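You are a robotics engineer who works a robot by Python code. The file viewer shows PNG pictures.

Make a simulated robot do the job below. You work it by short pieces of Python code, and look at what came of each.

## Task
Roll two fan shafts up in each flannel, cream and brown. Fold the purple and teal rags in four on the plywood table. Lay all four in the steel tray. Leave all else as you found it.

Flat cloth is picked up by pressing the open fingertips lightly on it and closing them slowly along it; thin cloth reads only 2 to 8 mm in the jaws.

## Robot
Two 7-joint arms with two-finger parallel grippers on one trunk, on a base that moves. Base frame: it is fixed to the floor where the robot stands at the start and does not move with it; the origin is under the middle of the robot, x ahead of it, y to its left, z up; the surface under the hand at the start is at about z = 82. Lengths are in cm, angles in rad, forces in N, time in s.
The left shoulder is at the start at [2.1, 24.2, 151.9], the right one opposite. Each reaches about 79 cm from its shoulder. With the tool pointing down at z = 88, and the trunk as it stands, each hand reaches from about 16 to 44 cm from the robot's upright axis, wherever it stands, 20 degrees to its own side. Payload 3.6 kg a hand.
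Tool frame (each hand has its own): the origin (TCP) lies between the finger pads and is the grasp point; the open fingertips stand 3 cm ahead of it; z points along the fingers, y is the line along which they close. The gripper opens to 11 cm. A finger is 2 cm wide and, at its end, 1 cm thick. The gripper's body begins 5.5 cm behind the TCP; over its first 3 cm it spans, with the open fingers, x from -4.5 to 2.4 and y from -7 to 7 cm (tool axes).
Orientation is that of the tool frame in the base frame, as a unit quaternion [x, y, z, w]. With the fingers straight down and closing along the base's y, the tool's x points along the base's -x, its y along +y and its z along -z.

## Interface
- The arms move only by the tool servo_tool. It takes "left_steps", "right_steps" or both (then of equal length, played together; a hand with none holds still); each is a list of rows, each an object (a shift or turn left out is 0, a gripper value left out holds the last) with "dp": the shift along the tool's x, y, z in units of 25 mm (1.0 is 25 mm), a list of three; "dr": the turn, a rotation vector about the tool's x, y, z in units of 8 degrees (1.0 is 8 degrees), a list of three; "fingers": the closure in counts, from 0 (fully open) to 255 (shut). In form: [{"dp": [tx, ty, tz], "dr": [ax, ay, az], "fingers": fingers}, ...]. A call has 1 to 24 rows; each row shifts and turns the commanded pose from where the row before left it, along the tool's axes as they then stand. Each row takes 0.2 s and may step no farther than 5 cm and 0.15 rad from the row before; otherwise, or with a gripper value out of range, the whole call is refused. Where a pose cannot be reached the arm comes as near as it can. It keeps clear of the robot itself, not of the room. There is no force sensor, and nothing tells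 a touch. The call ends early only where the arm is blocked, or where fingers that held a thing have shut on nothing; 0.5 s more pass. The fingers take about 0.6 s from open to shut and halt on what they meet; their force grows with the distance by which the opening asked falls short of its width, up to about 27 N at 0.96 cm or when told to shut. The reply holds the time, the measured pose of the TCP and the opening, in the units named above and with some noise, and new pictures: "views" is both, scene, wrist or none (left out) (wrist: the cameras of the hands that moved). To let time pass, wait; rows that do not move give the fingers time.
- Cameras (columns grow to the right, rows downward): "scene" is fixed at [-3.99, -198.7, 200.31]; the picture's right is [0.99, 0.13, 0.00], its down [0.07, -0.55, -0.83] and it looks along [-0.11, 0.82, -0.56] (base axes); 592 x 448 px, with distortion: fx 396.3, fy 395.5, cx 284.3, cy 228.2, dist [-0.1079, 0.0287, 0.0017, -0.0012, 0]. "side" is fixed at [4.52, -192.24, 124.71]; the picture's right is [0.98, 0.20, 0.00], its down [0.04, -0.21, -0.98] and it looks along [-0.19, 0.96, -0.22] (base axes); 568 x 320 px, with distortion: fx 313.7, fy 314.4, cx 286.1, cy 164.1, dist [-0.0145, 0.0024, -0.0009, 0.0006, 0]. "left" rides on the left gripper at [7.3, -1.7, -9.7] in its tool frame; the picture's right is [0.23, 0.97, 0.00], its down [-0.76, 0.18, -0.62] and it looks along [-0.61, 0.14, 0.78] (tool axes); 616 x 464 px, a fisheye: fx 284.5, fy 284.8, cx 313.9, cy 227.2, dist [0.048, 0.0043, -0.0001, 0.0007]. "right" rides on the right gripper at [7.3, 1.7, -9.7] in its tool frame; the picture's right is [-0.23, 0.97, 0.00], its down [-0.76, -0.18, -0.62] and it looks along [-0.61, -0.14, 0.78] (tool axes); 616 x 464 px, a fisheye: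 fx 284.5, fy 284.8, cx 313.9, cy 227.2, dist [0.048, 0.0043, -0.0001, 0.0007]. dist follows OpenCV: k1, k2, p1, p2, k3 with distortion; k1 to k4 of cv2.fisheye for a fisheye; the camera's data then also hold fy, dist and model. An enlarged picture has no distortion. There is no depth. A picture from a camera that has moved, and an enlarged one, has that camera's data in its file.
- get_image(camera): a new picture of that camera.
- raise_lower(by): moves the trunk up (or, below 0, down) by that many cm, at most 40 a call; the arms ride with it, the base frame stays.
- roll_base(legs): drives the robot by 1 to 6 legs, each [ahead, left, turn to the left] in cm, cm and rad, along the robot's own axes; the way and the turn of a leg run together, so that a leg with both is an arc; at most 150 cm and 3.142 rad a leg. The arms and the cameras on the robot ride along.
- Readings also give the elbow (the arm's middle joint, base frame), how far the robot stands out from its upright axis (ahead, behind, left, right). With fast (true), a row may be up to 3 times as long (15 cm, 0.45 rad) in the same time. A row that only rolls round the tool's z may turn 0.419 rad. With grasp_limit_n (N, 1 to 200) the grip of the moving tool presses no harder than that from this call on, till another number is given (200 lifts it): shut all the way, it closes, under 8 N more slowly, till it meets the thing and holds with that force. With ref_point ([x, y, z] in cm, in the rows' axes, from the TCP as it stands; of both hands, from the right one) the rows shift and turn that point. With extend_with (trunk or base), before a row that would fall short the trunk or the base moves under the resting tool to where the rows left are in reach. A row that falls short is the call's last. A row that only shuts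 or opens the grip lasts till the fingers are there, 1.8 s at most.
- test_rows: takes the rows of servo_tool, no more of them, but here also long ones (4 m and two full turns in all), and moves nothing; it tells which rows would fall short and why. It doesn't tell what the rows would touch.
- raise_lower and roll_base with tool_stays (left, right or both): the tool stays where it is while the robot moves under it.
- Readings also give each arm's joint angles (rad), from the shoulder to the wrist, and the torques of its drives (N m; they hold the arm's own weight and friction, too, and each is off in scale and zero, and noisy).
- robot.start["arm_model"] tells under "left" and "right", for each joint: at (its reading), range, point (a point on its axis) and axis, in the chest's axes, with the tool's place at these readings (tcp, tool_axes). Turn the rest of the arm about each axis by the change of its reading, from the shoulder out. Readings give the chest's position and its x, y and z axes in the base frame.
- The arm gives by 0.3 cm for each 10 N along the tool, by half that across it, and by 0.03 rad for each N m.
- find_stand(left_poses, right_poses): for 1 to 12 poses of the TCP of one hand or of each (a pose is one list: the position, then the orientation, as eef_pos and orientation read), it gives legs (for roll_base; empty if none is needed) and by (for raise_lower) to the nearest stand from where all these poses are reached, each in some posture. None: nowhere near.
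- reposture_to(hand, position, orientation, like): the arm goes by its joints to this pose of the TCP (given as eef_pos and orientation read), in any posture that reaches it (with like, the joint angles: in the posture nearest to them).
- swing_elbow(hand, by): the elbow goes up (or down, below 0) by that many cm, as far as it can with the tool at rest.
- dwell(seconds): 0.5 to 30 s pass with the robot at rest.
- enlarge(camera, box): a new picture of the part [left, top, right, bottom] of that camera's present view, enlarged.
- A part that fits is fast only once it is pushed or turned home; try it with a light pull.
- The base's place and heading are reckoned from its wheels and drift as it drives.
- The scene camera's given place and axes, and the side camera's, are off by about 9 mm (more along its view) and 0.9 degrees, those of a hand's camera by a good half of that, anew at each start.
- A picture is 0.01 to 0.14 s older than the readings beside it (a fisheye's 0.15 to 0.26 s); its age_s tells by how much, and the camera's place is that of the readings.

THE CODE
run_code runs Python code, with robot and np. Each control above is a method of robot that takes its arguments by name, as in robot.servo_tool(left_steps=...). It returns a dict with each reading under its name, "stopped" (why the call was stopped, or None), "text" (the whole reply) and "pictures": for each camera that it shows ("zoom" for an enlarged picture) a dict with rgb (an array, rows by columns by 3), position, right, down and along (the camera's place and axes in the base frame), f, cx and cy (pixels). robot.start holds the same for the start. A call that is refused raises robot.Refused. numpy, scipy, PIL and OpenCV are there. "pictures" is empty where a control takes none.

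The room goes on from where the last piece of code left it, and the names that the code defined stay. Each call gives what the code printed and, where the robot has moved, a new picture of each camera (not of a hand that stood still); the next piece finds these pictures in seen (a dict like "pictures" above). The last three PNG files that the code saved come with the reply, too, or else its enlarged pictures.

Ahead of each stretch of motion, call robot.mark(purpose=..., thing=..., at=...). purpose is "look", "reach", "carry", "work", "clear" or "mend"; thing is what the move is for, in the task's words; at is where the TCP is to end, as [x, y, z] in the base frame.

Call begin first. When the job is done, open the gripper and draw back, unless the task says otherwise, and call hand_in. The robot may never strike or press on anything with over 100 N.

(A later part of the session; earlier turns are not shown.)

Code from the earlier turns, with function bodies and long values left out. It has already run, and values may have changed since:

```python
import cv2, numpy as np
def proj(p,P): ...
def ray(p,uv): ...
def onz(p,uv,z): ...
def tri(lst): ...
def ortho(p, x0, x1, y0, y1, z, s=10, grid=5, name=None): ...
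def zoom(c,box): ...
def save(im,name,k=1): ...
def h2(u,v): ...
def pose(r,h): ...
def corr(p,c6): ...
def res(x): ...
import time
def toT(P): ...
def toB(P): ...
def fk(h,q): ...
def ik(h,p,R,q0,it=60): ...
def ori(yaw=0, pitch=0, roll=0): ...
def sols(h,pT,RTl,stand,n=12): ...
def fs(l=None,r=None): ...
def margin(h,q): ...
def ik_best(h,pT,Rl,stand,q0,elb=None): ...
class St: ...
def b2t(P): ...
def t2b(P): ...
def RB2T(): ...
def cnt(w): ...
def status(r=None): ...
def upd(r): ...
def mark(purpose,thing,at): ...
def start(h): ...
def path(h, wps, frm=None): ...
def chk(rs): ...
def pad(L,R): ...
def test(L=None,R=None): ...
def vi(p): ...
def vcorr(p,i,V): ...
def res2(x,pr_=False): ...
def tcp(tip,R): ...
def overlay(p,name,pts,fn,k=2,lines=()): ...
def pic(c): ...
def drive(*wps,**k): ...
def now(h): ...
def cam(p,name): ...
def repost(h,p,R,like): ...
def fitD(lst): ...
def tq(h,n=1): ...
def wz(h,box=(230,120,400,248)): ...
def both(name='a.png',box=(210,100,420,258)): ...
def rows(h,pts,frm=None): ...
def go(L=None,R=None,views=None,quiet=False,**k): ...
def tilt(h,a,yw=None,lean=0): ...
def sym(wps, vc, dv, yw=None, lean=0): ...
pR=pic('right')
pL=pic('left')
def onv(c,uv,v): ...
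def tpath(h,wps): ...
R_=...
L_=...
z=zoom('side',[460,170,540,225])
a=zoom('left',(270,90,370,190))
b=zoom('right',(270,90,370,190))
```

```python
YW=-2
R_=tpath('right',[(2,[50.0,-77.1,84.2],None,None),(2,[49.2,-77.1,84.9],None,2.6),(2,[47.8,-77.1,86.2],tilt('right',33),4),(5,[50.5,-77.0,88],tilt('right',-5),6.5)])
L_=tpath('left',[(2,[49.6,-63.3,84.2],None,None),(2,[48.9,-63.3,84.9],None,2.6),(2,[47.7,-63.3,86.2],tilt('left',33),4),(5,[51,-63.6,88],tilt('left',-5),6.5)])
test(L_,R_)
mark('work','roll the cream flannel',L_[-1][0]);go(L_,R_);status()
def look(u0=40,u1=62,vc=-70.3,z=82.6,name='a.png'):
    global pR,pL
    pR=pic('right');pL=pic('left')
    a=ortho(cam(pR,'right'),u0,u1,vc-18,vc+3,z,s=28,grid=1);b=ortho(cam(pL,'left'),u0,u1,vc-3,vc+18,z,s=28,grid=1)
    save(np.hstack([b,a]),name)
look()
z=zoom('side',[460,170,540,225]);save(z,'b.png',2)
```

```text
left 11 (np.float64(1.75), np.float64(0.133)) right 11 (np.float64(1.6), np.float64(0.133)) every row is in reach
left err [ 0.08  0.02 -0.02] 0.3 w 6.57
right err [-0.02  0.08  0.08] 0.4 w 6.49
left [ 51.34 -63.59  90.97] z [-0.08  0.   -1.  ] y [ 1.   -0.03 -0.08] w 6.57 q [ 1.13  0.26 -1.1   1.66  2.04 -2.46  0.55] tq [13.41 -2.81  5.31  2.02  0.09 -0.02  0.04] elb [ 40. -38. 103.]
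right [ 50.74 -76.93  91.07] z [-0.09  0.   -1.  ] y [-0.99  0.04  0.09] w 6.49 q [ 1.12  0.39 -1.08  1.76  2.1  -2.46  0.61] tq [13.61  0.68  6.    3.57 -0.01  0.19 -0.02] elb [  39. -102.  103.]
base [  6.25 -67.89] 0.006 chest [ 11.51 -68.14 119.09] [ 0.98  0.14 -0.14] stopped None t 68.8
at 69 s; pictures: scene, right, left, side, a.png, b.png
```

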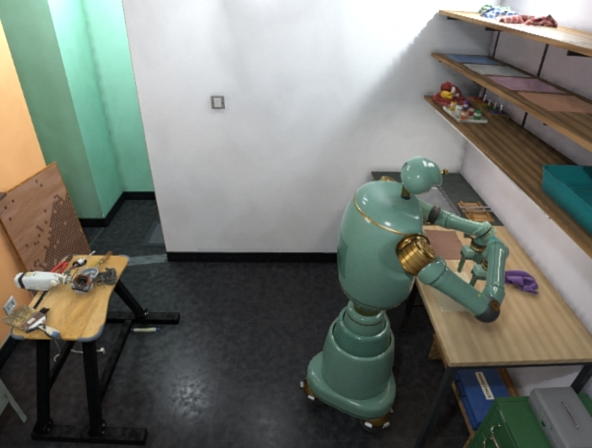

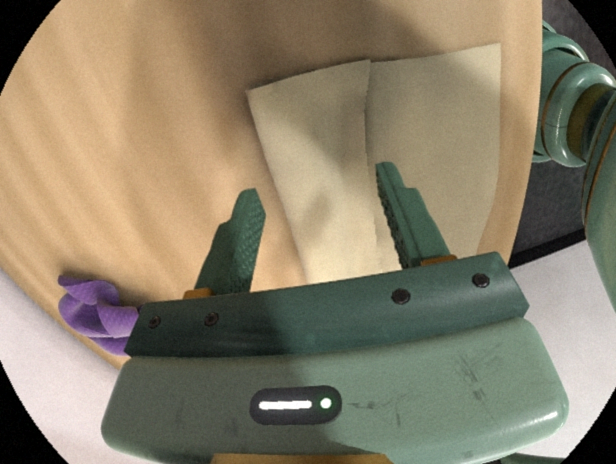

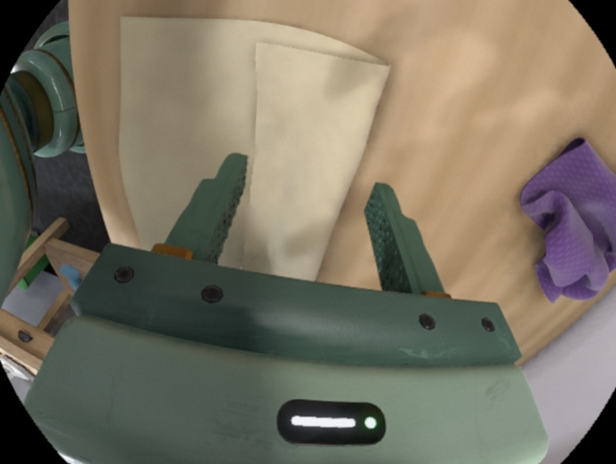

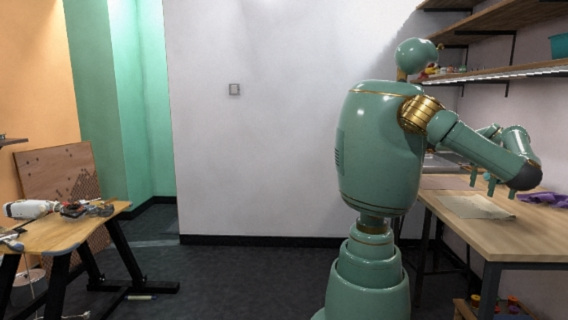

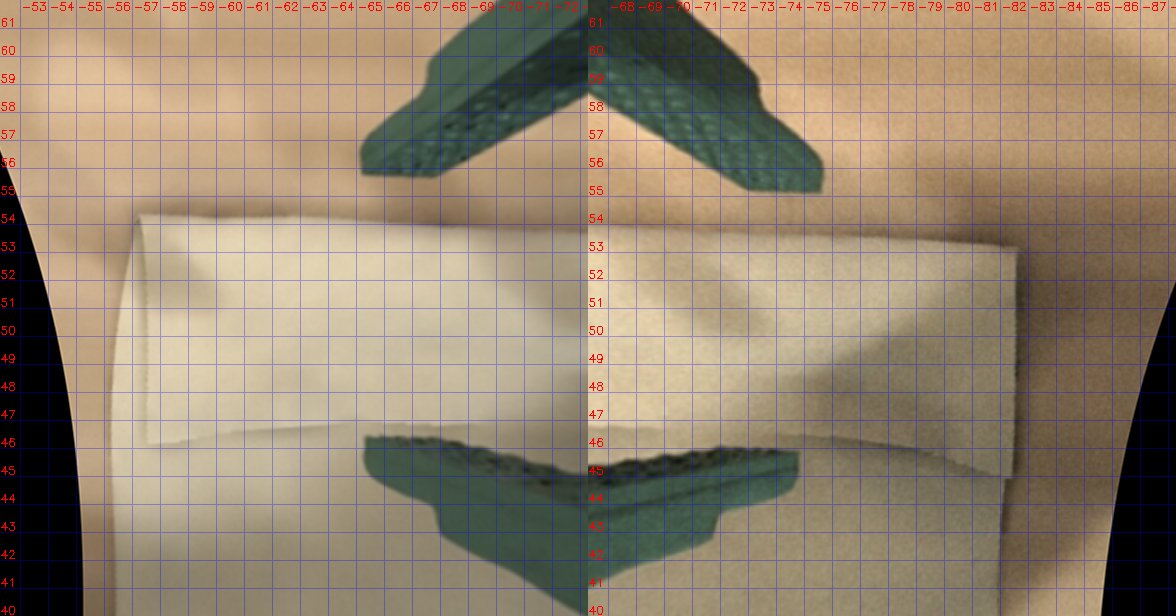

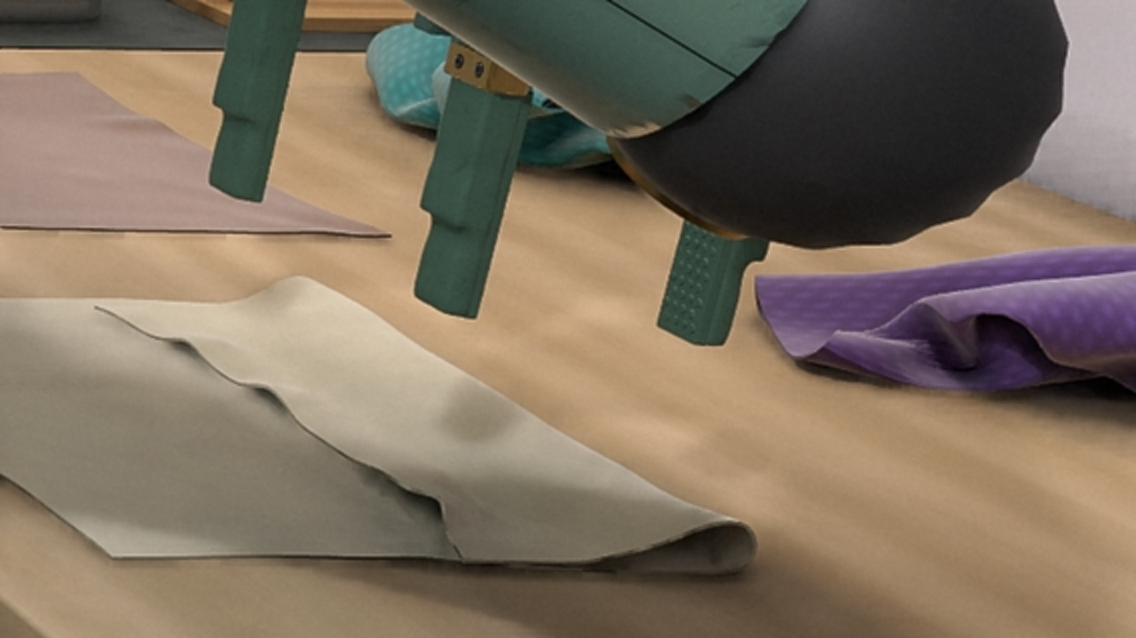

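```python
import shutil,importlib.util,os
print([ (x,shutil.which(x)) for x in('gcc','cc','clang','g++','tcc')],[ (m,bool(importlib.util.find_spec(m))) for m in('numba','matplotlib','cffi')],os.cpu_count())
ortho(cam(pR,'right'),30,58,-88,-62,82.0,s=25,grid=1,name='a.png');ortho(cam(pL,'left'),30,58,-78,-52,82.0,s=25,grid=1,name='b.png')
```

```text
[('gcc', None), ('cc', None), ('clang', None), ('g++', None), ('tcc', None)] [('numba', False), ('matplotlib', False), ('cffi', False)] 2
at 69 s; pictures: a.png, b.png
```

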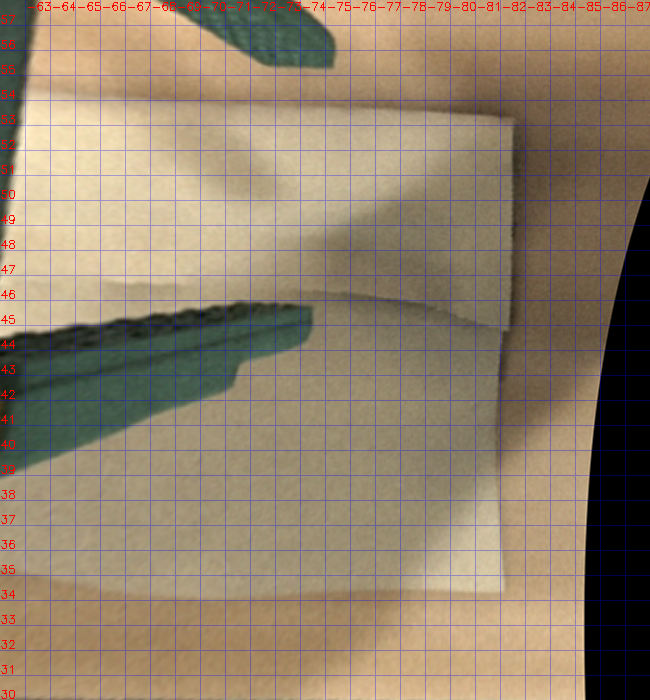

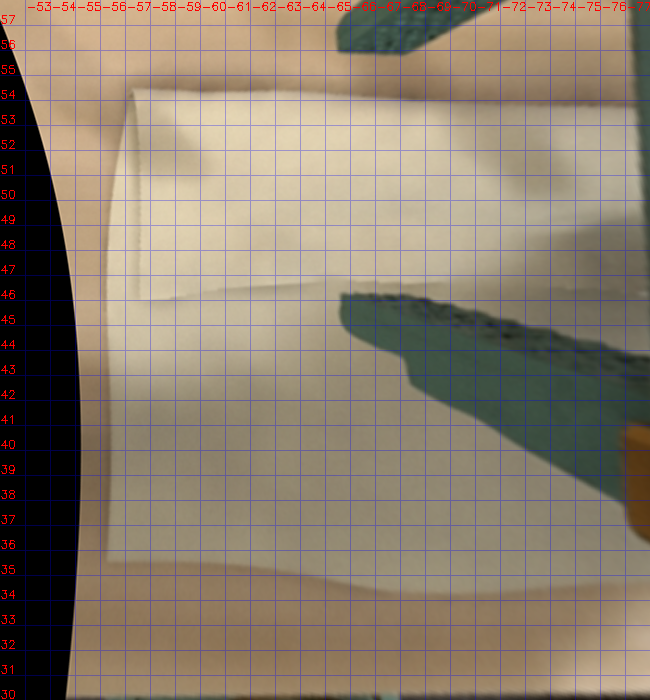

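```python
src='''
import numpy as np,copy,cv2
class Sim:
    def __init__(s,P,D,mu=dict(t=.5,c=.7,s=.5,f=1.,ss=.3),c=1.8,th=.14,L=28.):
        s.N=len(P);s.mu=dict(mu);s.th=th;s.l=np.linalg.norm(np.diff(P,axis=0),axis=1).mean();s.r=.6
        s.nd=len(D);N=s.N
        s.x=np.r_[P.ravel(),np.c_[D,np.zeros(s.nd)].ravel(),0,0,0];s.v=np.zeros_like(s.x)
        m=.013/28*s.l;s.M=np.r_[np.full(2*N,m),np.tile([.168,.168,.168*.18],s.nd),.5,.5,.1]
        s.fg=np.zeros_like(s.x);s.fg[1:2*N+3*s.nd][:2*N:2]=-981*m
        for d in range(s.nd): s.fg[2*N+3*d+1]=-981*.168
        s.B=.013/28*981*c**3;s.EA=2e4;s.hand=np.array([50,20,0,3.]);s.pin=None;s.lam={}
        D2=np.zeros((N-2,N));i=np.arange(N-2);D2[i,i]=1;D2[i,i+1]=-2;D2[i,i+2]=1
        s.Kb=np.kron(D2.T@D2,np.eye(2))*s.B/s.l**3
        D1=np.zeros((N-1,N));i=np.arange(N-1);D1[i,i]=-1;D1[i,i+1]=1;s.D1=D1
    def P(s): return s.x[:2*s.N].reshape(-1,2)
    def Dk(s): return s.x[2*s.N:2*s.N+3*s.nd].reshape(-1,3)
    def fing(s,h,sg,off=True):
        a=np.radians(h[2]);y=np.array([np.cos(a),np.sin(a)]);z=np.array([np.sin(a),-np.cos(a)])
        e=s.x[-3:] if off else np.zeros(3)
        return h[:2]+e[:2]+sg*y*((h[3]+e[2])/2+.5)-z*3,y,z
    def step(s,h1,dt=.01,pin=None):
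        N=s.N;n=len(s.x);P=s.P();D=s.Dk();mg=.25;C=[]
        def add(key,g,nn,terms,mu,kin=np.zeros(2),rot=(),op=None):
            t=np.array([-nn[1],nn[0]]);jn=np.zeros(n);jt=np.zeros(n)
            for i,w in terms: jn[i:i+2]+=w*nn;jt[i:i+2]+=w*t
            for i,w in rot: jt[i]+=w
            if op is not None: jn[-1]+=op@nn;jt[-1]+=op@t
            C.append((key,g-kin@nn,jn,jt,-kin@t,mu))
        up=np.array([0,1.])
        for i in np.where(P[:,1]<s.th/2+mg)[0]: add(('t',i),P[i,1]-s.th/2,up,[(2*i,1)],s.mu['t'])
        E=np.diff(P,axis=0);EE=(E*E).sum(1)
        def seg(Q):
            d=Q[:,None]-P[None,:-1];t=np.clip((d*E).sum(2)/EE,0,1);v=d-t[...,None]*E;return t,v,np.linalg.norm(v,axis=2)
        t,v,dist=seg(P);I,J=np.indices(dist.shape);dist[(J>=I-3)&(J<=I+2)]=9
        dp=np.pad(dist,((0,0),(1,1)),constant_values=9)
        for i,j in zip(*np.where((dist<s.th+mg)&(dist<=dp[:,:-2])&(dist<dp[:,2:]))):
            add(('c',i,int(j>i),j//6),dist[i,j]-s.th,v[i,j]/dist[i,j],[(2*i,1),(2*j,t[i,j]-1),(2*j+2,-t[i,j])],s.mu['c'])
        t,v,dist=seg(D[:,:2])
        for d,j in zip(*np.where(dist<s.r+s.th/2+mg)):
            k=2*N+3*d;add(('s',d,j),dist[d,j]-s.r-s.th/2,v[d,j]/dist[d,j],[(k,1),(2*j,t[d,j]-1),(2*j+2,-t[d,j])],s.mu['s'],rot=[(k+2,-s.r)])
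        for d in range(s.nd):
            k=2*N+3*d
            if D[d,1]<s.r+mg: add(('dt',d),D[d,1]-s.r,up,[(k,1)],.3,rot=[(k+2,-s.r)])
        if s.nd==2:
            v=D[0,:2]-D[1,:2];dd=np.linalg.norm(v)
            if dd<2*s.r+mg: add('ss',dd-2*s.r,v/dd,[(2*N,1),(2*N+3,-1)],s.mu['ss'],rot=[(2*N+2,-s.r),(2*N+5,-s.r)])
        Q=np.r_[P,(P[1:]+P[:-1])/2,D[:,:2]]
        for sg in(-1,1):
            c,y,z=s.fing(s.hand,sg);c1,y1,z1=s.fing(h1,sg);rr=.12
            loc=np.c_[(Q-c)@y,(Q-c)@z];cl=np.clip(loc,[-.5+rr,-3],[.5-rr,3-rr]);vv=loc-cl;dist=np.linalg.norm(vv,axis=1)
            rad=np.r_[np.full(2*N-1,s.th/2),np.full(s.nd,s.r)]+rr
            for i in np.where((dist<rad+mg)&(dist>1e-6))[0]:
                nn=(vv[i,0]*y+vv[i,1]*z)/dist[i];kin=c1+cl[i,0]*y1+cl[i,1]*z1-(c+cl[i,0]*y+cl[i,1]*z)
                tm=[(2*i,1)] if i<N else ([(2*(i-N),.5),(2*(i-N)+2,.5)] if i<2*N-1 else [(2*N+3*(i-2*N+1),1)])
                add(('f',sg,i),dist[i]-rad[i],nn,tm+[(n-3,-1)],s.mu['f'],kin=kin,op=-sg*y/2)
        g0=np.array([c[1] for c in C]);Jn=np.array([c[2] for c in C]);Jt=np.array([c[3] for c in C]);t0=np.array([c[4] for c in C]);mu=np.array([c[5] for c in C])
        lam=np.array([s.lam.get(c[0],0) for c in C]);k=3e4;eps=4e-4
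        A=np.diag(s.M/dt**2+s.M*6/dt);A[:2*N,:2*N]+=s.Kb;kh=np.array([8000,4000,3000.]);A[-3:,-3:]+=np.diag(kh)
        b=s.M*s.v/dt+s.fg;b[:2*N]-=s.Kb@s.x[:2*N];b[-3:]-=kh*s.x[-3:]
        if pin:
            for i,q in pin:
                for a in(0,1): A[2*i+a,2*i+a]+=500;b[2*i+a]+=500*(q[a]-P[i,a])
        ks=s.EA/s.l
        def en(dx):
            e=np.linalg.norm(s.D1@(P+dx[:2*N].reshape(-1,2)),axis=1)-s.l;g=np.minimum(0,g0+Jn@dx);u=t0+Jt@dx
            return .5*dx@A@dx-b@dx+.5*ks*e@e+.5*k*g@g+(mu*lam*np.sqrt(u*u+eps**2)).sum()
        dx=s.v*dt*0
        for outer in range(3):
            for it in range(14):
                Ev=s.D1@(P+dx[:2*N].reshape(-1,2));ln=np.linalg.norm(Ev,axis=1);T=Ev/ln[:,None];e=ln-s.l
                Js=np.zeros((N-1,n));Js[:,0:2*N:2]=s.D1*T[:,:1];Js[:,1:2*N:2]=s.D1*T[:,1:]
                g=g0+Jn@dx;act=g<0;u=t0+Jt@dx;sq=np.sqrt(u*u+eps**2)
                gr=A@dx-b+ks*Js.T@e+k*Jn.T@(g*act)+Jt.T@(mu*lam*u/sq)
                H=A+ks*Js.T@Js+k*Jn[act].T@Jn[act]+Jt.T@((mu*lam/sq)[:,None]*Jt)
                Kg=s.D1.T@((ks*np.maximum(e,0)/ln)[:,None]*s.D1);H[0:2*N:2,0:2*N:2]+=Kg;H[1:2*N:2,1:2*N:2]+=Kg
                d=-np.linalg.solve(H,gr);e0=en(dx);a=1.
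                while a>.004 and en(dx+a*d)>e0: a*=.5
                dx=dx+a*d
                if np.abs(d).max()<1e-4: break
            lam=k*np.maximum(0,-(g0+Jn@dx))
        s.lam={c[0]:l for c,l in zip(C,lam)}
        m=np.abs(dx[:2*N]).max()
        if m>.2: dx*=.2/m
        s.x=s.x+dx;s.v=dx/dt;s.hand=np.array(h1,float)
    def move(s,h,T,dt=.01):
        h0=s.hand.copy();n=max(1,int(T/dt))
        for i in range(n): s.step(h0+(np.array(h)-h0)*(i+1)/n,dt)
        return s
    def draw(s,u0=33,u1=66,sc=18,H=8):
        im=np.full((int(H*sc)+6,int((u1-u0)*sc),3),255,np.uint8)
        f=lambda p:np.round(np.c_[(np.atleast_2d(p)[:,0]-u0)*sc,H*sc-np.atleast_2d(p)[:,1]*sc]*8).astype(np.int32)
        cv2.line(im,(0,int(H*sc)+1),(2000,int(H*sc)+1),(150,150,150),1)
        for u in range(35,70,5): cv2.line(im,(int((u-u0)*sc),int(H*sc)),(int((u-u0)*sc),int(H*sc)+6),(0,0,0),1)
        cv2.polylines(im,[f(s.P())],False,(200,80,0),1,cv2.LINE_AA,3);cv2.circle(im,tuple(f(s.P()[-1])[0].tolist()),20,(255,0,0),-1,cv2.LINE_AA,3)
        for d in s.Dk(): cv2.circle(im,tuple(f(d[:2])[0].tolist()),int(s.r*sc*8),(0,0,200),1,cv2.LINE_AA,3)
        for sg in(-1,1):
            c,y,z=s.fing(s.hand,sg);cv2.polylines(im,[f(np.array([c+a*.5*y+b*3*z for a,b in((1,1),(1,-1),(-1,-1),(-1,1))]))],True,(0,140,0),1,cv2.LINE_AA,3)
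        return im
def flapstate(u0=34.5,uf=52.9,N=64,**k):
    th=.14;r=.6+th/2+.02;pts=[[u0,th/2],[uf,th/2]]+[[uf+r*np.sin(a),th/2+r-r*np.cos(a)] for a in np.linspace(0,np.pi,20)[1:]]+[[uf-2,th/2+2*r],[uf-12,th/2+.1]]
    pts=np.array(pts);S=np.r_[0,np.cumsum(np.linalg.norm(np.diff(pts,axis=0),axis=1))];q=np.linspace(0,28,N)
    P=np.c_[np.interp(q,S,pts[:,0]),np.interp(q,S,pts[:,1])]
    return Sim(P,np.array([[uf-.1,th+.6],[uf-1.35,th+.6]]),**k).move([50,20,0,3],.5)
'''
open('sim2d.py','w').write(src)
os.environ['OMP_NUM_THREADS']='1'
ns={};exec(src,ns);import copy
t=time.time();s0=ns['flapstate']();print(time.time()-t,s0.P()[-1],s0.Dk(),s0.P().max(0))
def film(s,steps,**k):
    s=copy.deepcopy(s);ims=[]
    for h,T in steps:
        if T==0: s.hand=np.array(h,float);continue
        s.move(h,T);ims.append(s.draw(**k))
    return s,ims
def sheet(cols,name):
    n=max(len(c) for c in cols);save(np.hstack([np.vstack(c+[c[0]*0+255]*(n-len(c))) for c in cols]),name)
kw=dict(u0=38,u1=58,H=5)
_,a=film(s0,[([53.7,2.2,0,.05],0),([53.7,1.4,0,.05],.3),([51.5,1.4,0,.05],.5),([49,1.4,0,.05],.5),([47,1.4,0,.05],.5),([46,3.5,0,.05],.5)],**kw)
print(time.time()-t)
sheet([[s0.draw(**kw)]+a],'a.png')
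```

```text
0.6238710880279541 [45.84  0.21] [[52.79  0.73  0.01]
 [51.55  0.73 -0.  ]] [53.64  1.58]
4.634865760803223
at 69 s; pictures: a.png
```

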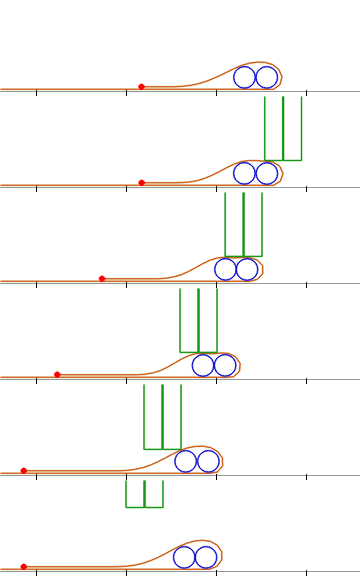

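```python
def tailover(s,H,uend,T=2.0,idx=10,**k):
    s=copy.deepcopy(s);p0=s.P()[idx].copy();n=int(T/.01);ims=[]
    for i in range(n):
        a=np.pi*(i+1)/n;q=np.array([p0[0]+(uend-p0[0])*(1-np.cos(a))/2,H*np.sin(a)**.8+1.6*(i+1)/n if i<n-1 else 1.6])
        s.step(s.hand,pin=[(idx,q),(idx-2,q+.88*np.array([-np.cos(min(a*4,np.pi/2)),np.sin(min(a*4,np.pi/2))]))])
        if (i+1)%(n//4)==0: ims.append(s.draw(**k))
    s.move(s.hand,.6);ims.append(s.draw(**k));return s,ims
t=time.time();cols=[];TO=[]
for mu_c in(.4,.9):
    s0=ns['flapstate'](mu=dict(t=.5,c=mu_c,s=.5,f=1.,ss=.3))
    for H in(9,3):
        s,ims=tailover(s0,H,61.5,u0=38,u1=68,H_=0) if 0 else (None,None)
def tailover(s,Hh,uend,T=2.0,idx=10,**k):
    s=copy.deepcopy(s);p0=s.P()[idx].copy();n=int(T/.01);ims=[]
    for i in range(n):
        a=np.pi*(i+1)/n;q=np.array([p0[0]+(uend-p0[0])*(1-np.cos(a))/2,Hh*abs(np.sin(a))**.8+1.6*(i+1)/n])
        s.step(s.hand,pin=[(idx,q),(idx-2,q+.88*np.array([-np.cos(min(a*4,np.pi/2)),np.sin(min(a*4,np.pi/2))]))])
        if (i+1)%(n//4)==0: ims.append(s.draw(**k))
    s.move(s.hand,.6);ims.append(s.draw(**k));return s,ims
for mu_c in(.4,.9):
    s0=ns['flapstate'](mu=dict(t=.5,c=mu_c,s=.5,f=1.,ss=.3))
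    for Hh in(9.5,3):
        s,ims=tailover(s0,Hh,61.5,u0=42,u1=67,H=9,sc=15);cols.append(ims);TO.append(s)
sheet(cols,'a.png');print(time.time()-t)
```

```text
11.718420505523682
at 69 s; pictures: a.png
```

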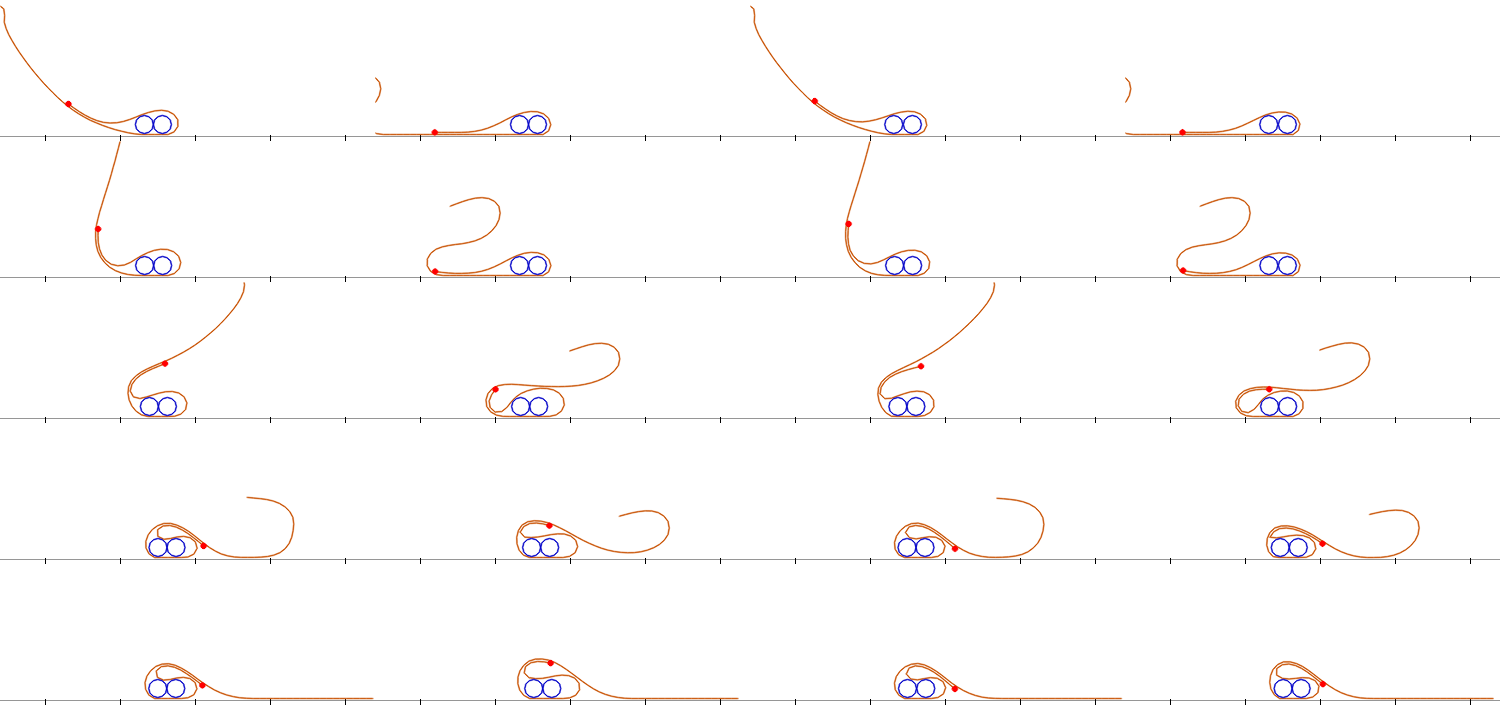

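```python
def hand_from_near(un,zn,a,w):
    # near finger's outer tip corner at (un,zn)
    y=np.array([np.cos(np.radians(a)),np.sin(np.radians(a))]);c=np.array([un,zn])+y*(1+w/2);return [c[0],c[1],a,w]
t=time.time();cols=[];kw=dict(u0=40,u1=58,H=5.5,sc=17)
for mu_c,mu_s in((.4,.3),(.9,.7)):
    s0=ns['flapstate'](mu=dict(t=.5,c=mu_c,s=mu_s,f=1.,ss=.3))
    # pinch and turn, hard squeeze
    st=[([52,2.5,0,5.5],0),([52,.3,0,5.5],.4),([52,.3,0,1.3],.8),([51.2,1.0,25,1.3],.4),([50.4,1.6,52,1.3],.4),([49.6,1.9,52,2.6],.4),([47,2.0,52,2.8],.5),([44.5,2.2,52,2.8],.5),([43,5,40,2.8],.4)]
    s,ims=film(s0,st,**kw);cols.append(ims)
    # pinned stroke
    st=[]
    def hw(un,w): 
        a=np.degrees(np.arcsin(min(1,1.2/(w+1))));return hand_from_near(un,.2,a,w)
    h=hw(46.2,5.6);st=[([h[0],h[1]+2,h[2],h[3]],0),(h,.3)]+[(hw(46.2,w),.3) for w in(4.3,3,2,1.2)]+[([46.5,1.9,40,.8],.3),([43.5,2,30,.8],.6),([42,5,30,.8],.5)]
    s,ims=film(s0,st,**kw);cols.append(ims)
sheet(cols,'a.png');print(time.time()-t)
```

```text
21.055489778518677
at 69 s; pictures: a.png
```

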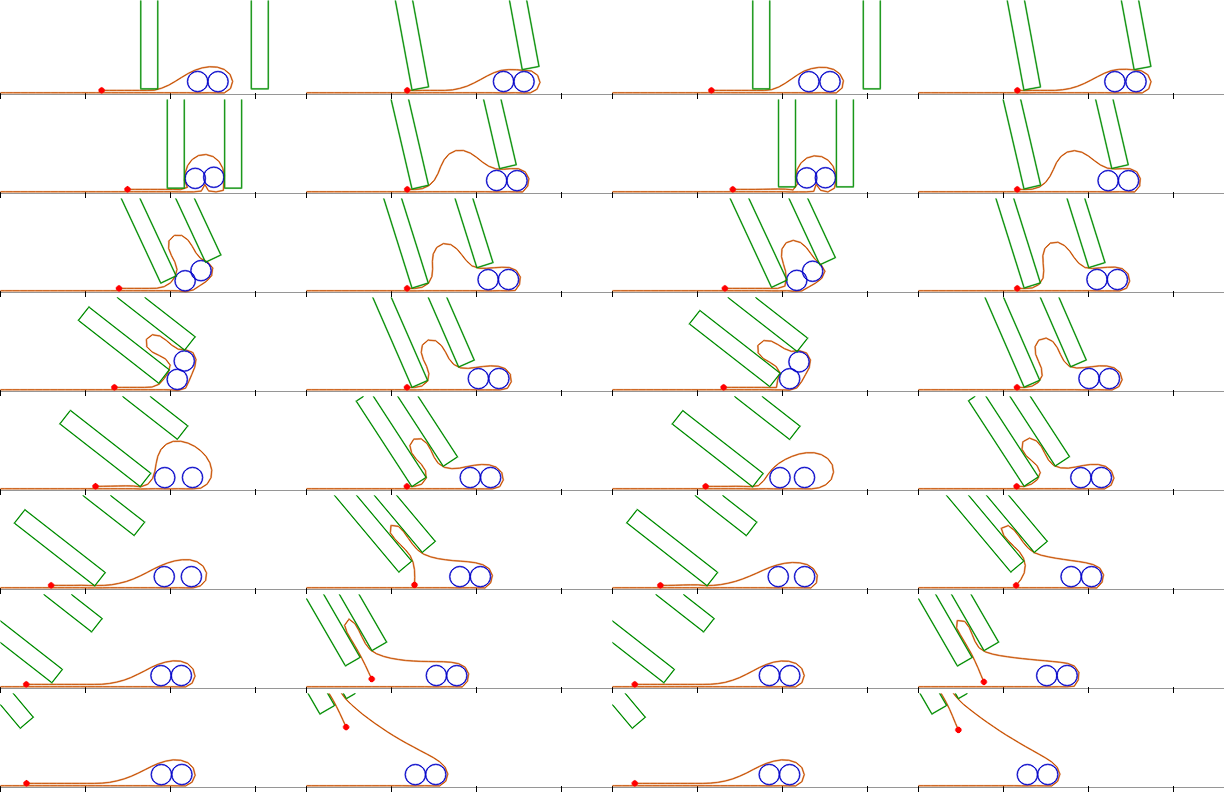

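```python
def wind(s):
    out=[]
    for d in s.Dk():
        v=s.P()-d[:2];a=np.unwrap(np.arctan2(v[:,1],v[:,0]))/2/np.pi;out.append((round(a[-1]-a[0],2),round(a.max()-a.min(),2)))
    return out
t=time.time();cols=[];TO=[]
for uf in(53.2,53.9,54.4):
    s0=ns['flapstate'](uf=uf,mu=dict(t=.5,c=.6,s=.5,f=1.,ss=.3));s0.move(s0.hand,.7);print(uf,s0.P()[-1])
    for Hh in(10,4):
        s,ims=tailover(s0,Hh,61.3+2*(uf-52.9),u0=45,u1=64,H=7,sc=13);cols.append([s0.draw(u0=45,u1=64,H=7,sc=13)]+ims);TO.append(s);print(wind(s))
sheet(cols,'a.png');print(time.time()-t)
```

```text
53.2 [46.49  0.21]
[(np.float64(1.22), np.float64(1.23)), (np.float64(1.08), np.float64(1.08))]
[(np.float64(1.2), np.float64(1.46)), (np.float64(1.1), np.float64(1.39))]
53.9 [47.89  0.21]
[(np.float64(1.43), np.float64(1.44)), (np.float64(1.26), np.float64(1.27))]
[(np.float64(1.41), np.float64(1.42)), (np.float64(1.18), np.float64(1.19))]
54.4 [48.93  0.21]
[(np.float64(1.43), np.float64(1.44)), (np.float64(1.27), np.float64(1.28))]
[(np.float64(1.43), np.float64(1.44)), (np.float64(1.21), np.float64(1.22))]
22.34574866294861
at 69 s; pictures: a.png
```

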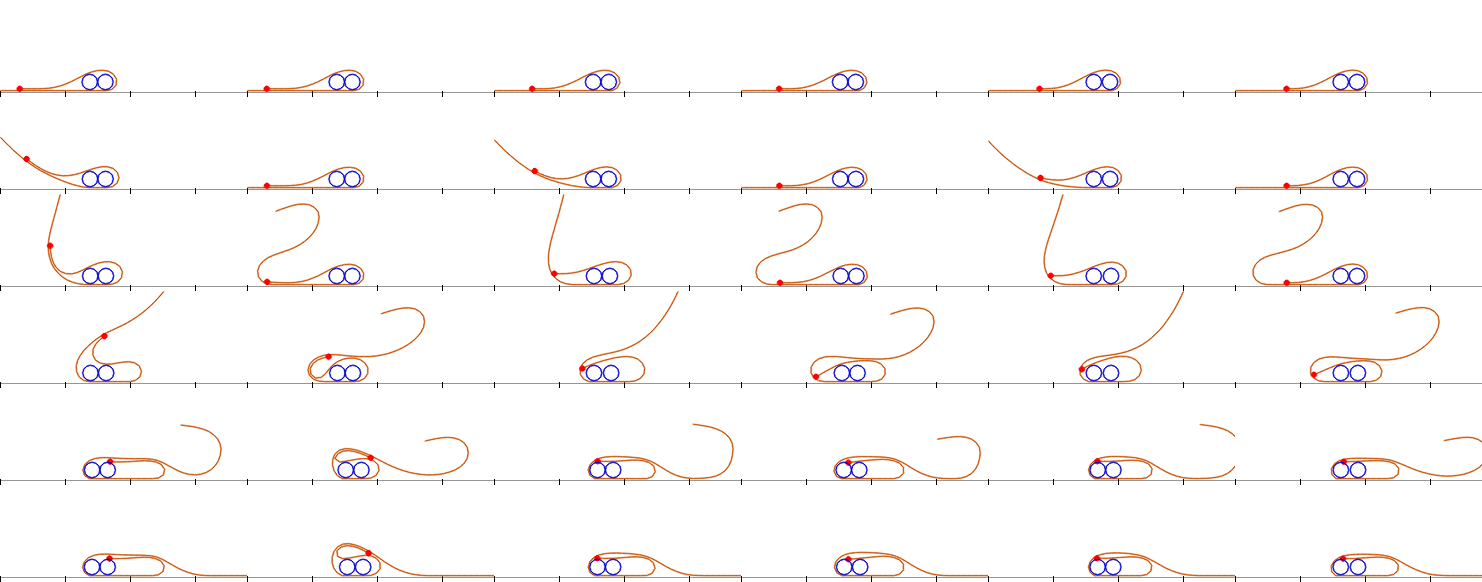

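```python
def wind(s):
    out=[]
    for d in s.Dk():
        v=s.P()-d[:2];a=np.unwrap(np.arctan2(v[:,1],v[:,0]))/2/np.pi;out.append((float(round(a[-1]-a[0],2)),float(round(a.max()-a.min(),2))))
    return out
t=time.time();cols=[];kw=dict(u0=38,u1=66,H=5,sc=14);ST=[]
for s in(TO[0],TO[1],TO[3]):
    ims=[s.draw(**kw)];s=copy.deepcopy(s)
    for k in range(4):
        uf=s.Dk()[:,0].max();zz=1.62+.12*k
        s,im=film(s,[([uf+.8,3.5,0,.05],0),([uf+.8,zz,0,.05],.3),([uf-5.8,zz,0,.05],1.0),([uf-7,4,0,.05],.4)],**kw);ims+=im[1:]
    cols.append(ims);print(wind(s));ST.append(s)
sheet(cols,'a.png');print(time.time()-t)
```

```text
[(1.32, 1.33), (1.1, 1.11)]
[(1.54, 1.54), (1.53, 1.54)]
[(1.5, 1.51), (1.49, 1.5)]
22.060580015182495
at 69 s; pictures: a.png
```

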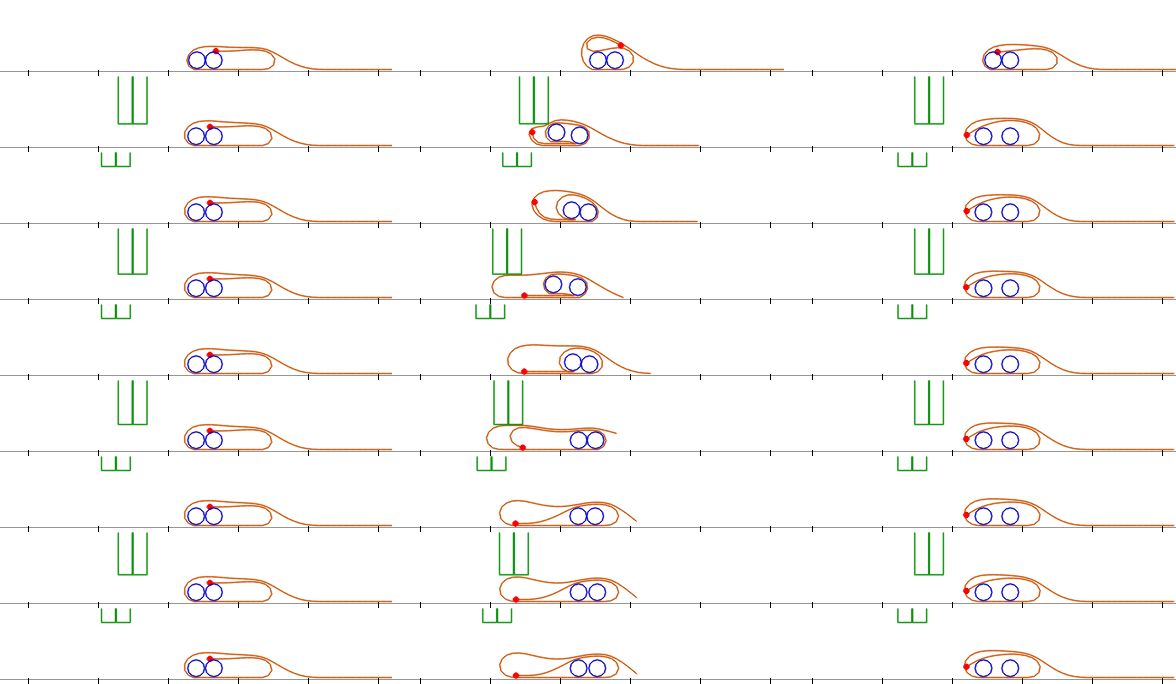

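```python
def layers(s,d):
    P=s.P();u=d[0];i=np.where((P[:-1,0]-u)*(P[1:,0]-u)<0)[0];return len(i)
def strokeS(s,kw,press=.2,ln=5.4):
    D=s.Dk();uf=D[:,0].max();zz=1.2+.14*max(layers(s,d) for d in D)-press
    return film(s,[([uf+.5,3.5,0,.05],0),([uf+.5,zz,0,.05],.3),([uf+.5-ln,zz,0,.05],1.0),([uf+.5-ln,4,0,.05],.4)],**kw)
def liftS(s,kw,tail,wg=2.7,du=-4):
    D=s.Dk();uc=D[:,0].mean();uf=s.P()[:,0].min()
    return film(s,[([uf+3.2,3.5,0,7.4],0),([uf+3.2,.22,0,7.4],.5),([uc,.22,0,wg],1.0),([uc+du,tail+1,0,wg],1.0),([uc+du+2,tail-2,0,wg],.5),([uc+du+tail,.35,0,wg],1.2),([uc+du+tail,.35,0,5],.3),([uc+du+tail,4,0,5],.5)],**kw)
t=time.time();cols=[];kw=dict(u0=42,u1=68,H=5,sc=11);ST=[]
for s in(TO[1],TO[3]):
    ims=[s.draw(**kw)];s1=copy.deepcopy(s)
    for k in range(4):
        s1,im=strokeS(s1,kw);ims+=im[1:]
    cols.append(ims);print(wind(s1))
sheet(cols,'a.png');cols=[];kw=dict(u0=48,u1=70,H=11,sc=11)
for s in(TO[0],TO[1],TO[3]):
    s1,im=liftS(s,kw,8);cols.append(im);print(wind(s1));ST.append(s1)
sheet(cols,'b.png');print(time.time()-t)
```

```text
[(1.87, 2.31), (1.93, 2.23)]
[(2.27, 2.27), (2.12, 2.12)]
[(1.78, 1.78), (1.65, 1.65)]
[(1.52, 1.52), (1.52, 1.52)]
[(1.49, 1.5), (1.48, 1.48)]
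55.84083008766174
at 69 s; pictures: a.png, b.png
```

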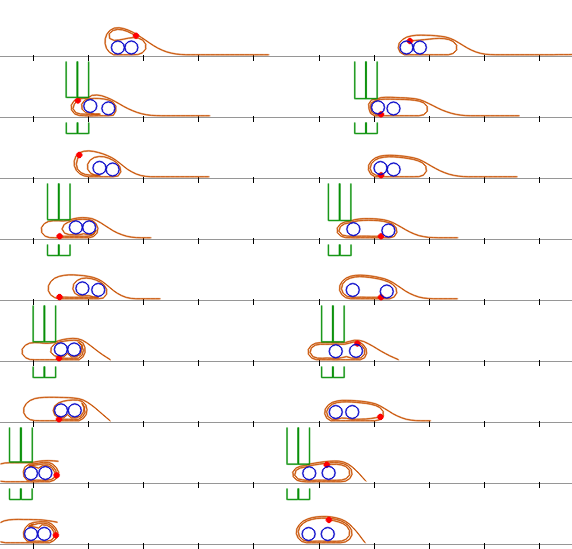

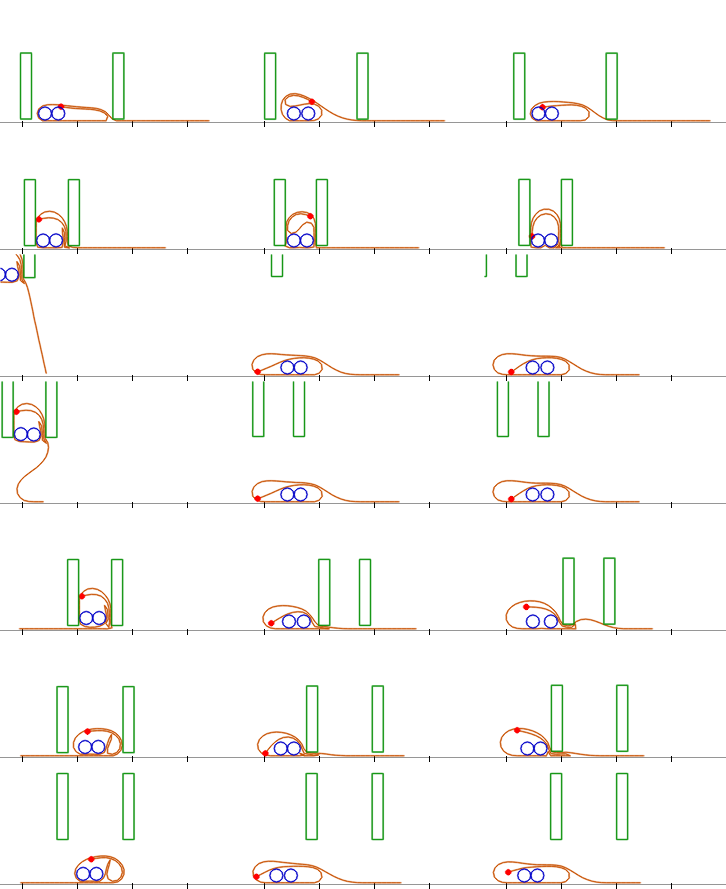

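```python
t=time.time();cols=[];TO2={}
kw=dict(u0=47,u1=66,H=4,sc=13)
for uf in(53.1,54.2,55.2,56):
    col=[]
    for mc in(.35,1.0):
        s0=ns['flapstate'](uf=uf,mu=dict(t=.5,c=mc,s=.5,f=1.,ss=.3));s0.move(s0.hand,.6)
        if mc<.5: col.append(s0.draw(**kw))
        for Hh,ex in((10,-1.0),(5,-1.0)):
            s,ims=tailover(s0,Hh+(uf-53)*.5,61.3+2*(uf-52.9)+ex,T=1.6,**kw);col.append(ims[-1]);TO2[uf,mc,Hh]=s
    cols.append(col)
sheet(cols,'a.png');print(time.time()-t)
```

```text
36.334108114242554
at 69 s; pictures: a.png
```

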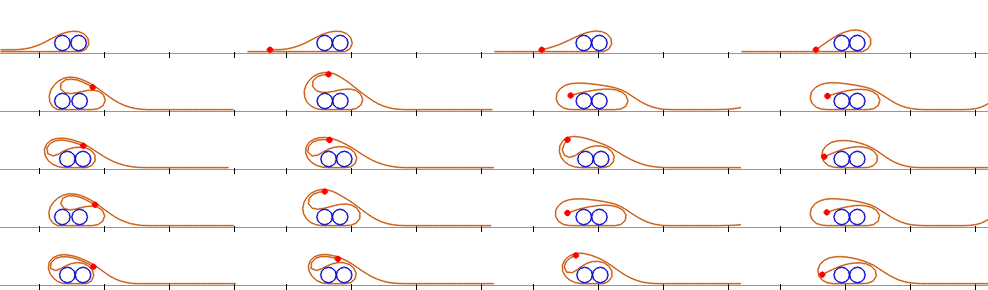

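```python
def pinpath(s,wps,kw,idx=10):
    s=copy.deepcopy(s);ims=[]
    for q1,T in wps:
        q0=s.P()[idx].copy();n=int(T/.01)
        for i in range(n):
            q=q0+(np.array(q1)-q0)*(i+1)/n;s.step(s.hand,pin=[(idx,q),(idx-1,q+[-.15,.4])])
        ims.append(s.draw(**kw))
    return s,ims
t=time.time();cols=[];kw=dict(u0=36,u1=68,H=9,sc=9);TO3={}
for mt,mc in((.3,.4),(.5,1.),(.6,.5),(1.,.8)):
    s0=ns['flapstate'](uf=53.1,mu=dict(t=mt,c=mc,s=.5,f=1.,ss=.3))
    s,ims=pinpath(s0,[((39,4),.4),((39.5,9),.5),((42,13),.6),((45,15),.5)],kw)
    un=s.Dk()[:,0].min();L=un-(s.P()[:,0][0]*0)  # cloth left
    P=s.P();j=np.argmin(np.linalg.norm(P[:45]-[un,0],axis=1));rem=(j-10)*s.l;print(mt,mc,round(un,1),round(rem,1),s.P()[-1])
    s,im2=pinpath(s,[((un+2,rem-3.5),.5),((un+rem*.6,5),.5),((un+rem-2.9,1.8),.5)],kw);s.move(s.hand,.6)
    cols.append(ims+im2+[s.draw(**kw)]);TO3[mt]=s
sheet(cols,'a.png');print(time.time()-t)
```

```text
0.3 0.4 52.9 15.1 [59.4   0.07]
0.5 1.0 53.6 15.1 [59.91  0.07]
0.6 0.5 54.0 15.1 [59.94  0.07]
1.0 0.8 54.9 15.1 [60.39  0.07]
20.882384777069092
at 69 s; pictures: a.png
```

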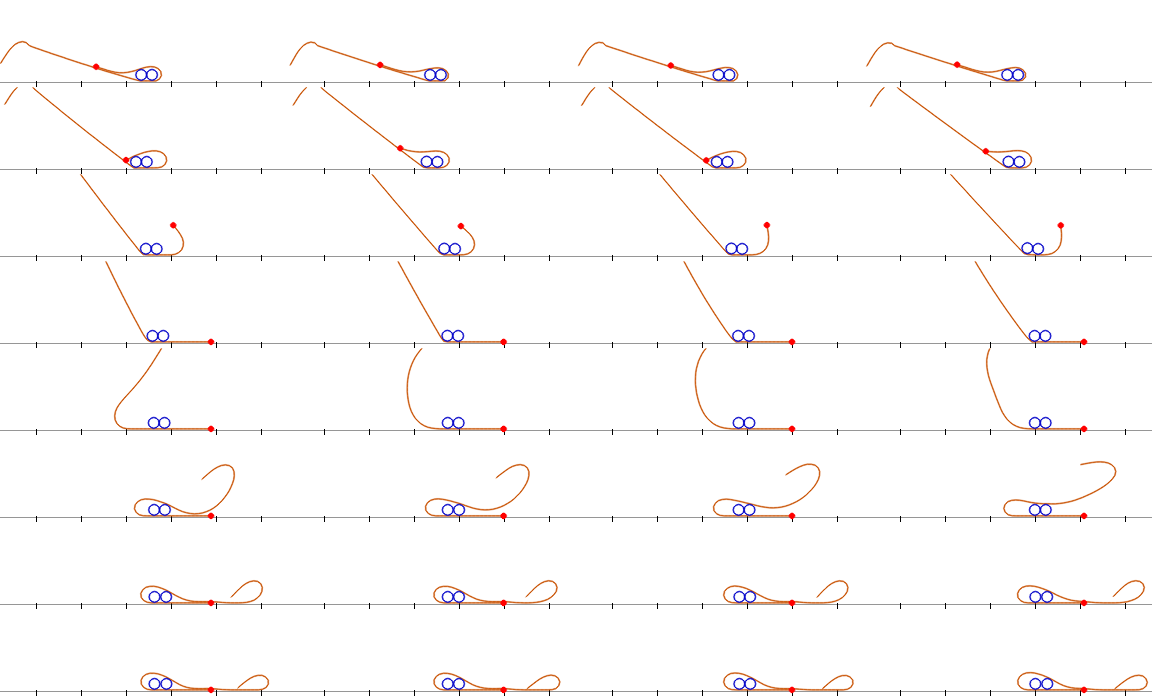

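```python
t=time.time();cols=[];kw=dict(u0=44,u1=66,H=4.5,sc=13);SN=[]
for mt,mc,ms,sl in((.4,.4,.3,1.),(.5,1.,.7,1.),(.8,.6,.5,.5),(.5,.6,.5,0)):
    s0=ns['flapstate'](uf=53.1,mu=dict(t=mt,c=mc,s=ms,f=1.,ss=.3));N=s0.N
    for k in range(20): s0.x[2*N]-=sl/20;s0.x[2*N+3]-=sl/20;s0.step(s0.hand);s0.v*=0
    s0.move(s0.hand,.3);ims=[s0.draw(**kw)]
    s,im=film(s0,[([48.3,3,0,.05],0),([48.3,.7,0,.05],.3),([50.6,.8,0,.05],.5),([51.8,1.35,0,.05],.3),([55.6,1.35,0,.05],.7),([55.6,3.5,0,.05],.4),([55.6,9,0,.05],.5)],**kw)
    s.hand=np.array([50,25,0,3.]);ims+=im[:-2]+im[-1:];print(s.Dk()[:,0],s.P()[-1],s.P()[0])
    un=s.Dk()[:,0].min();rem=un-s.P()[10,0]
    s,im=tailover(s,5.5,un+rem-2.6,T=1.6,**kw);ims+=im[-3:];cols.append(ims);SN.append(s)
sheet(cols,'a.png');print(time.time()-t)
```

```text
[56.64 55.32] [60.09  3.28] [34.53  0.07]
[55.78 54.47] [53.42  0.97] [34.57  0.07]
[56.35 55.15] [53.42  0.35] [34.53  0.07]
[56.2 55. ] [53.19  0.21] [34.53  0.07]
24.276520013809204
at 69 s; pictures: a.png
```

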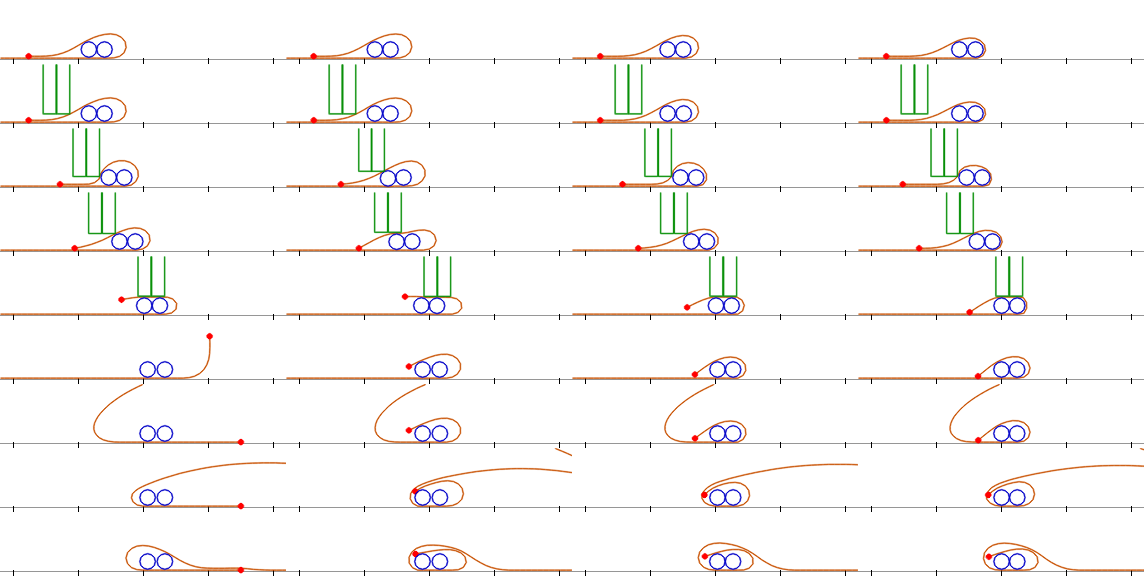

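```python
YW=-2.2
L_,R_=sym([(4,48.2,84.0,0,0),(2,48.2,82.65,0,None),(3,50.3,82.7,0,None),(2,51.5,83.2,0,None),(3,53.6,83.15,0,None)],-70.4,6.2)
test(L_,R_)
mark('work','snug the shafts into the fold of the cream flannel',L_[-1][0]);go(L_,R_);status()
look(u0=42,u1=62)
z=zoom('side',[460,170,540,225]);save(z,'b.png',2)
```

```text
left 14 (np.float64(1.59), np.float64(0.022)) right 14 (np.float64(1.57), np.float64(0.022)) every row is in reach
left err [ 0.08 -0.02  0.06] 0.3 w 0.0
right err [-0.05  0.09  0.1 ] 0.2 w 0.0
left [ 53.92 -64.23  86.21] z [-0. -0. -1.] y [ 1.   -0.04 -0.  ] w 0.0 q [ 0.98  0.18 -0.99  1.54  1.68 -2.36  0.29] tq [11.97 -3.12  4.04  2.14 -0.16  0.    0.01] elb [ 38. -41.  99.]
right [ 53.31 -76.51  86.25] z [-0.  0. -1.] y [-1.    0.04  0.  ] w 0.0 q [ 0.96  0.31 -0.98  1.66  1.75 -2.37  0.38] tq [13.03  0.98  4.75  4.67 -0.05  0.19  0.03] elb [ 37. -99.  99.]
base [  6.26 -67.9 ] 0.006 chest [ 11.53 -68.15 119.16] [ 0.98  0.14 -0.14] stopped None t 72.0
at 72 s; pictures: scene, right, left, side, a.png, b.png
```

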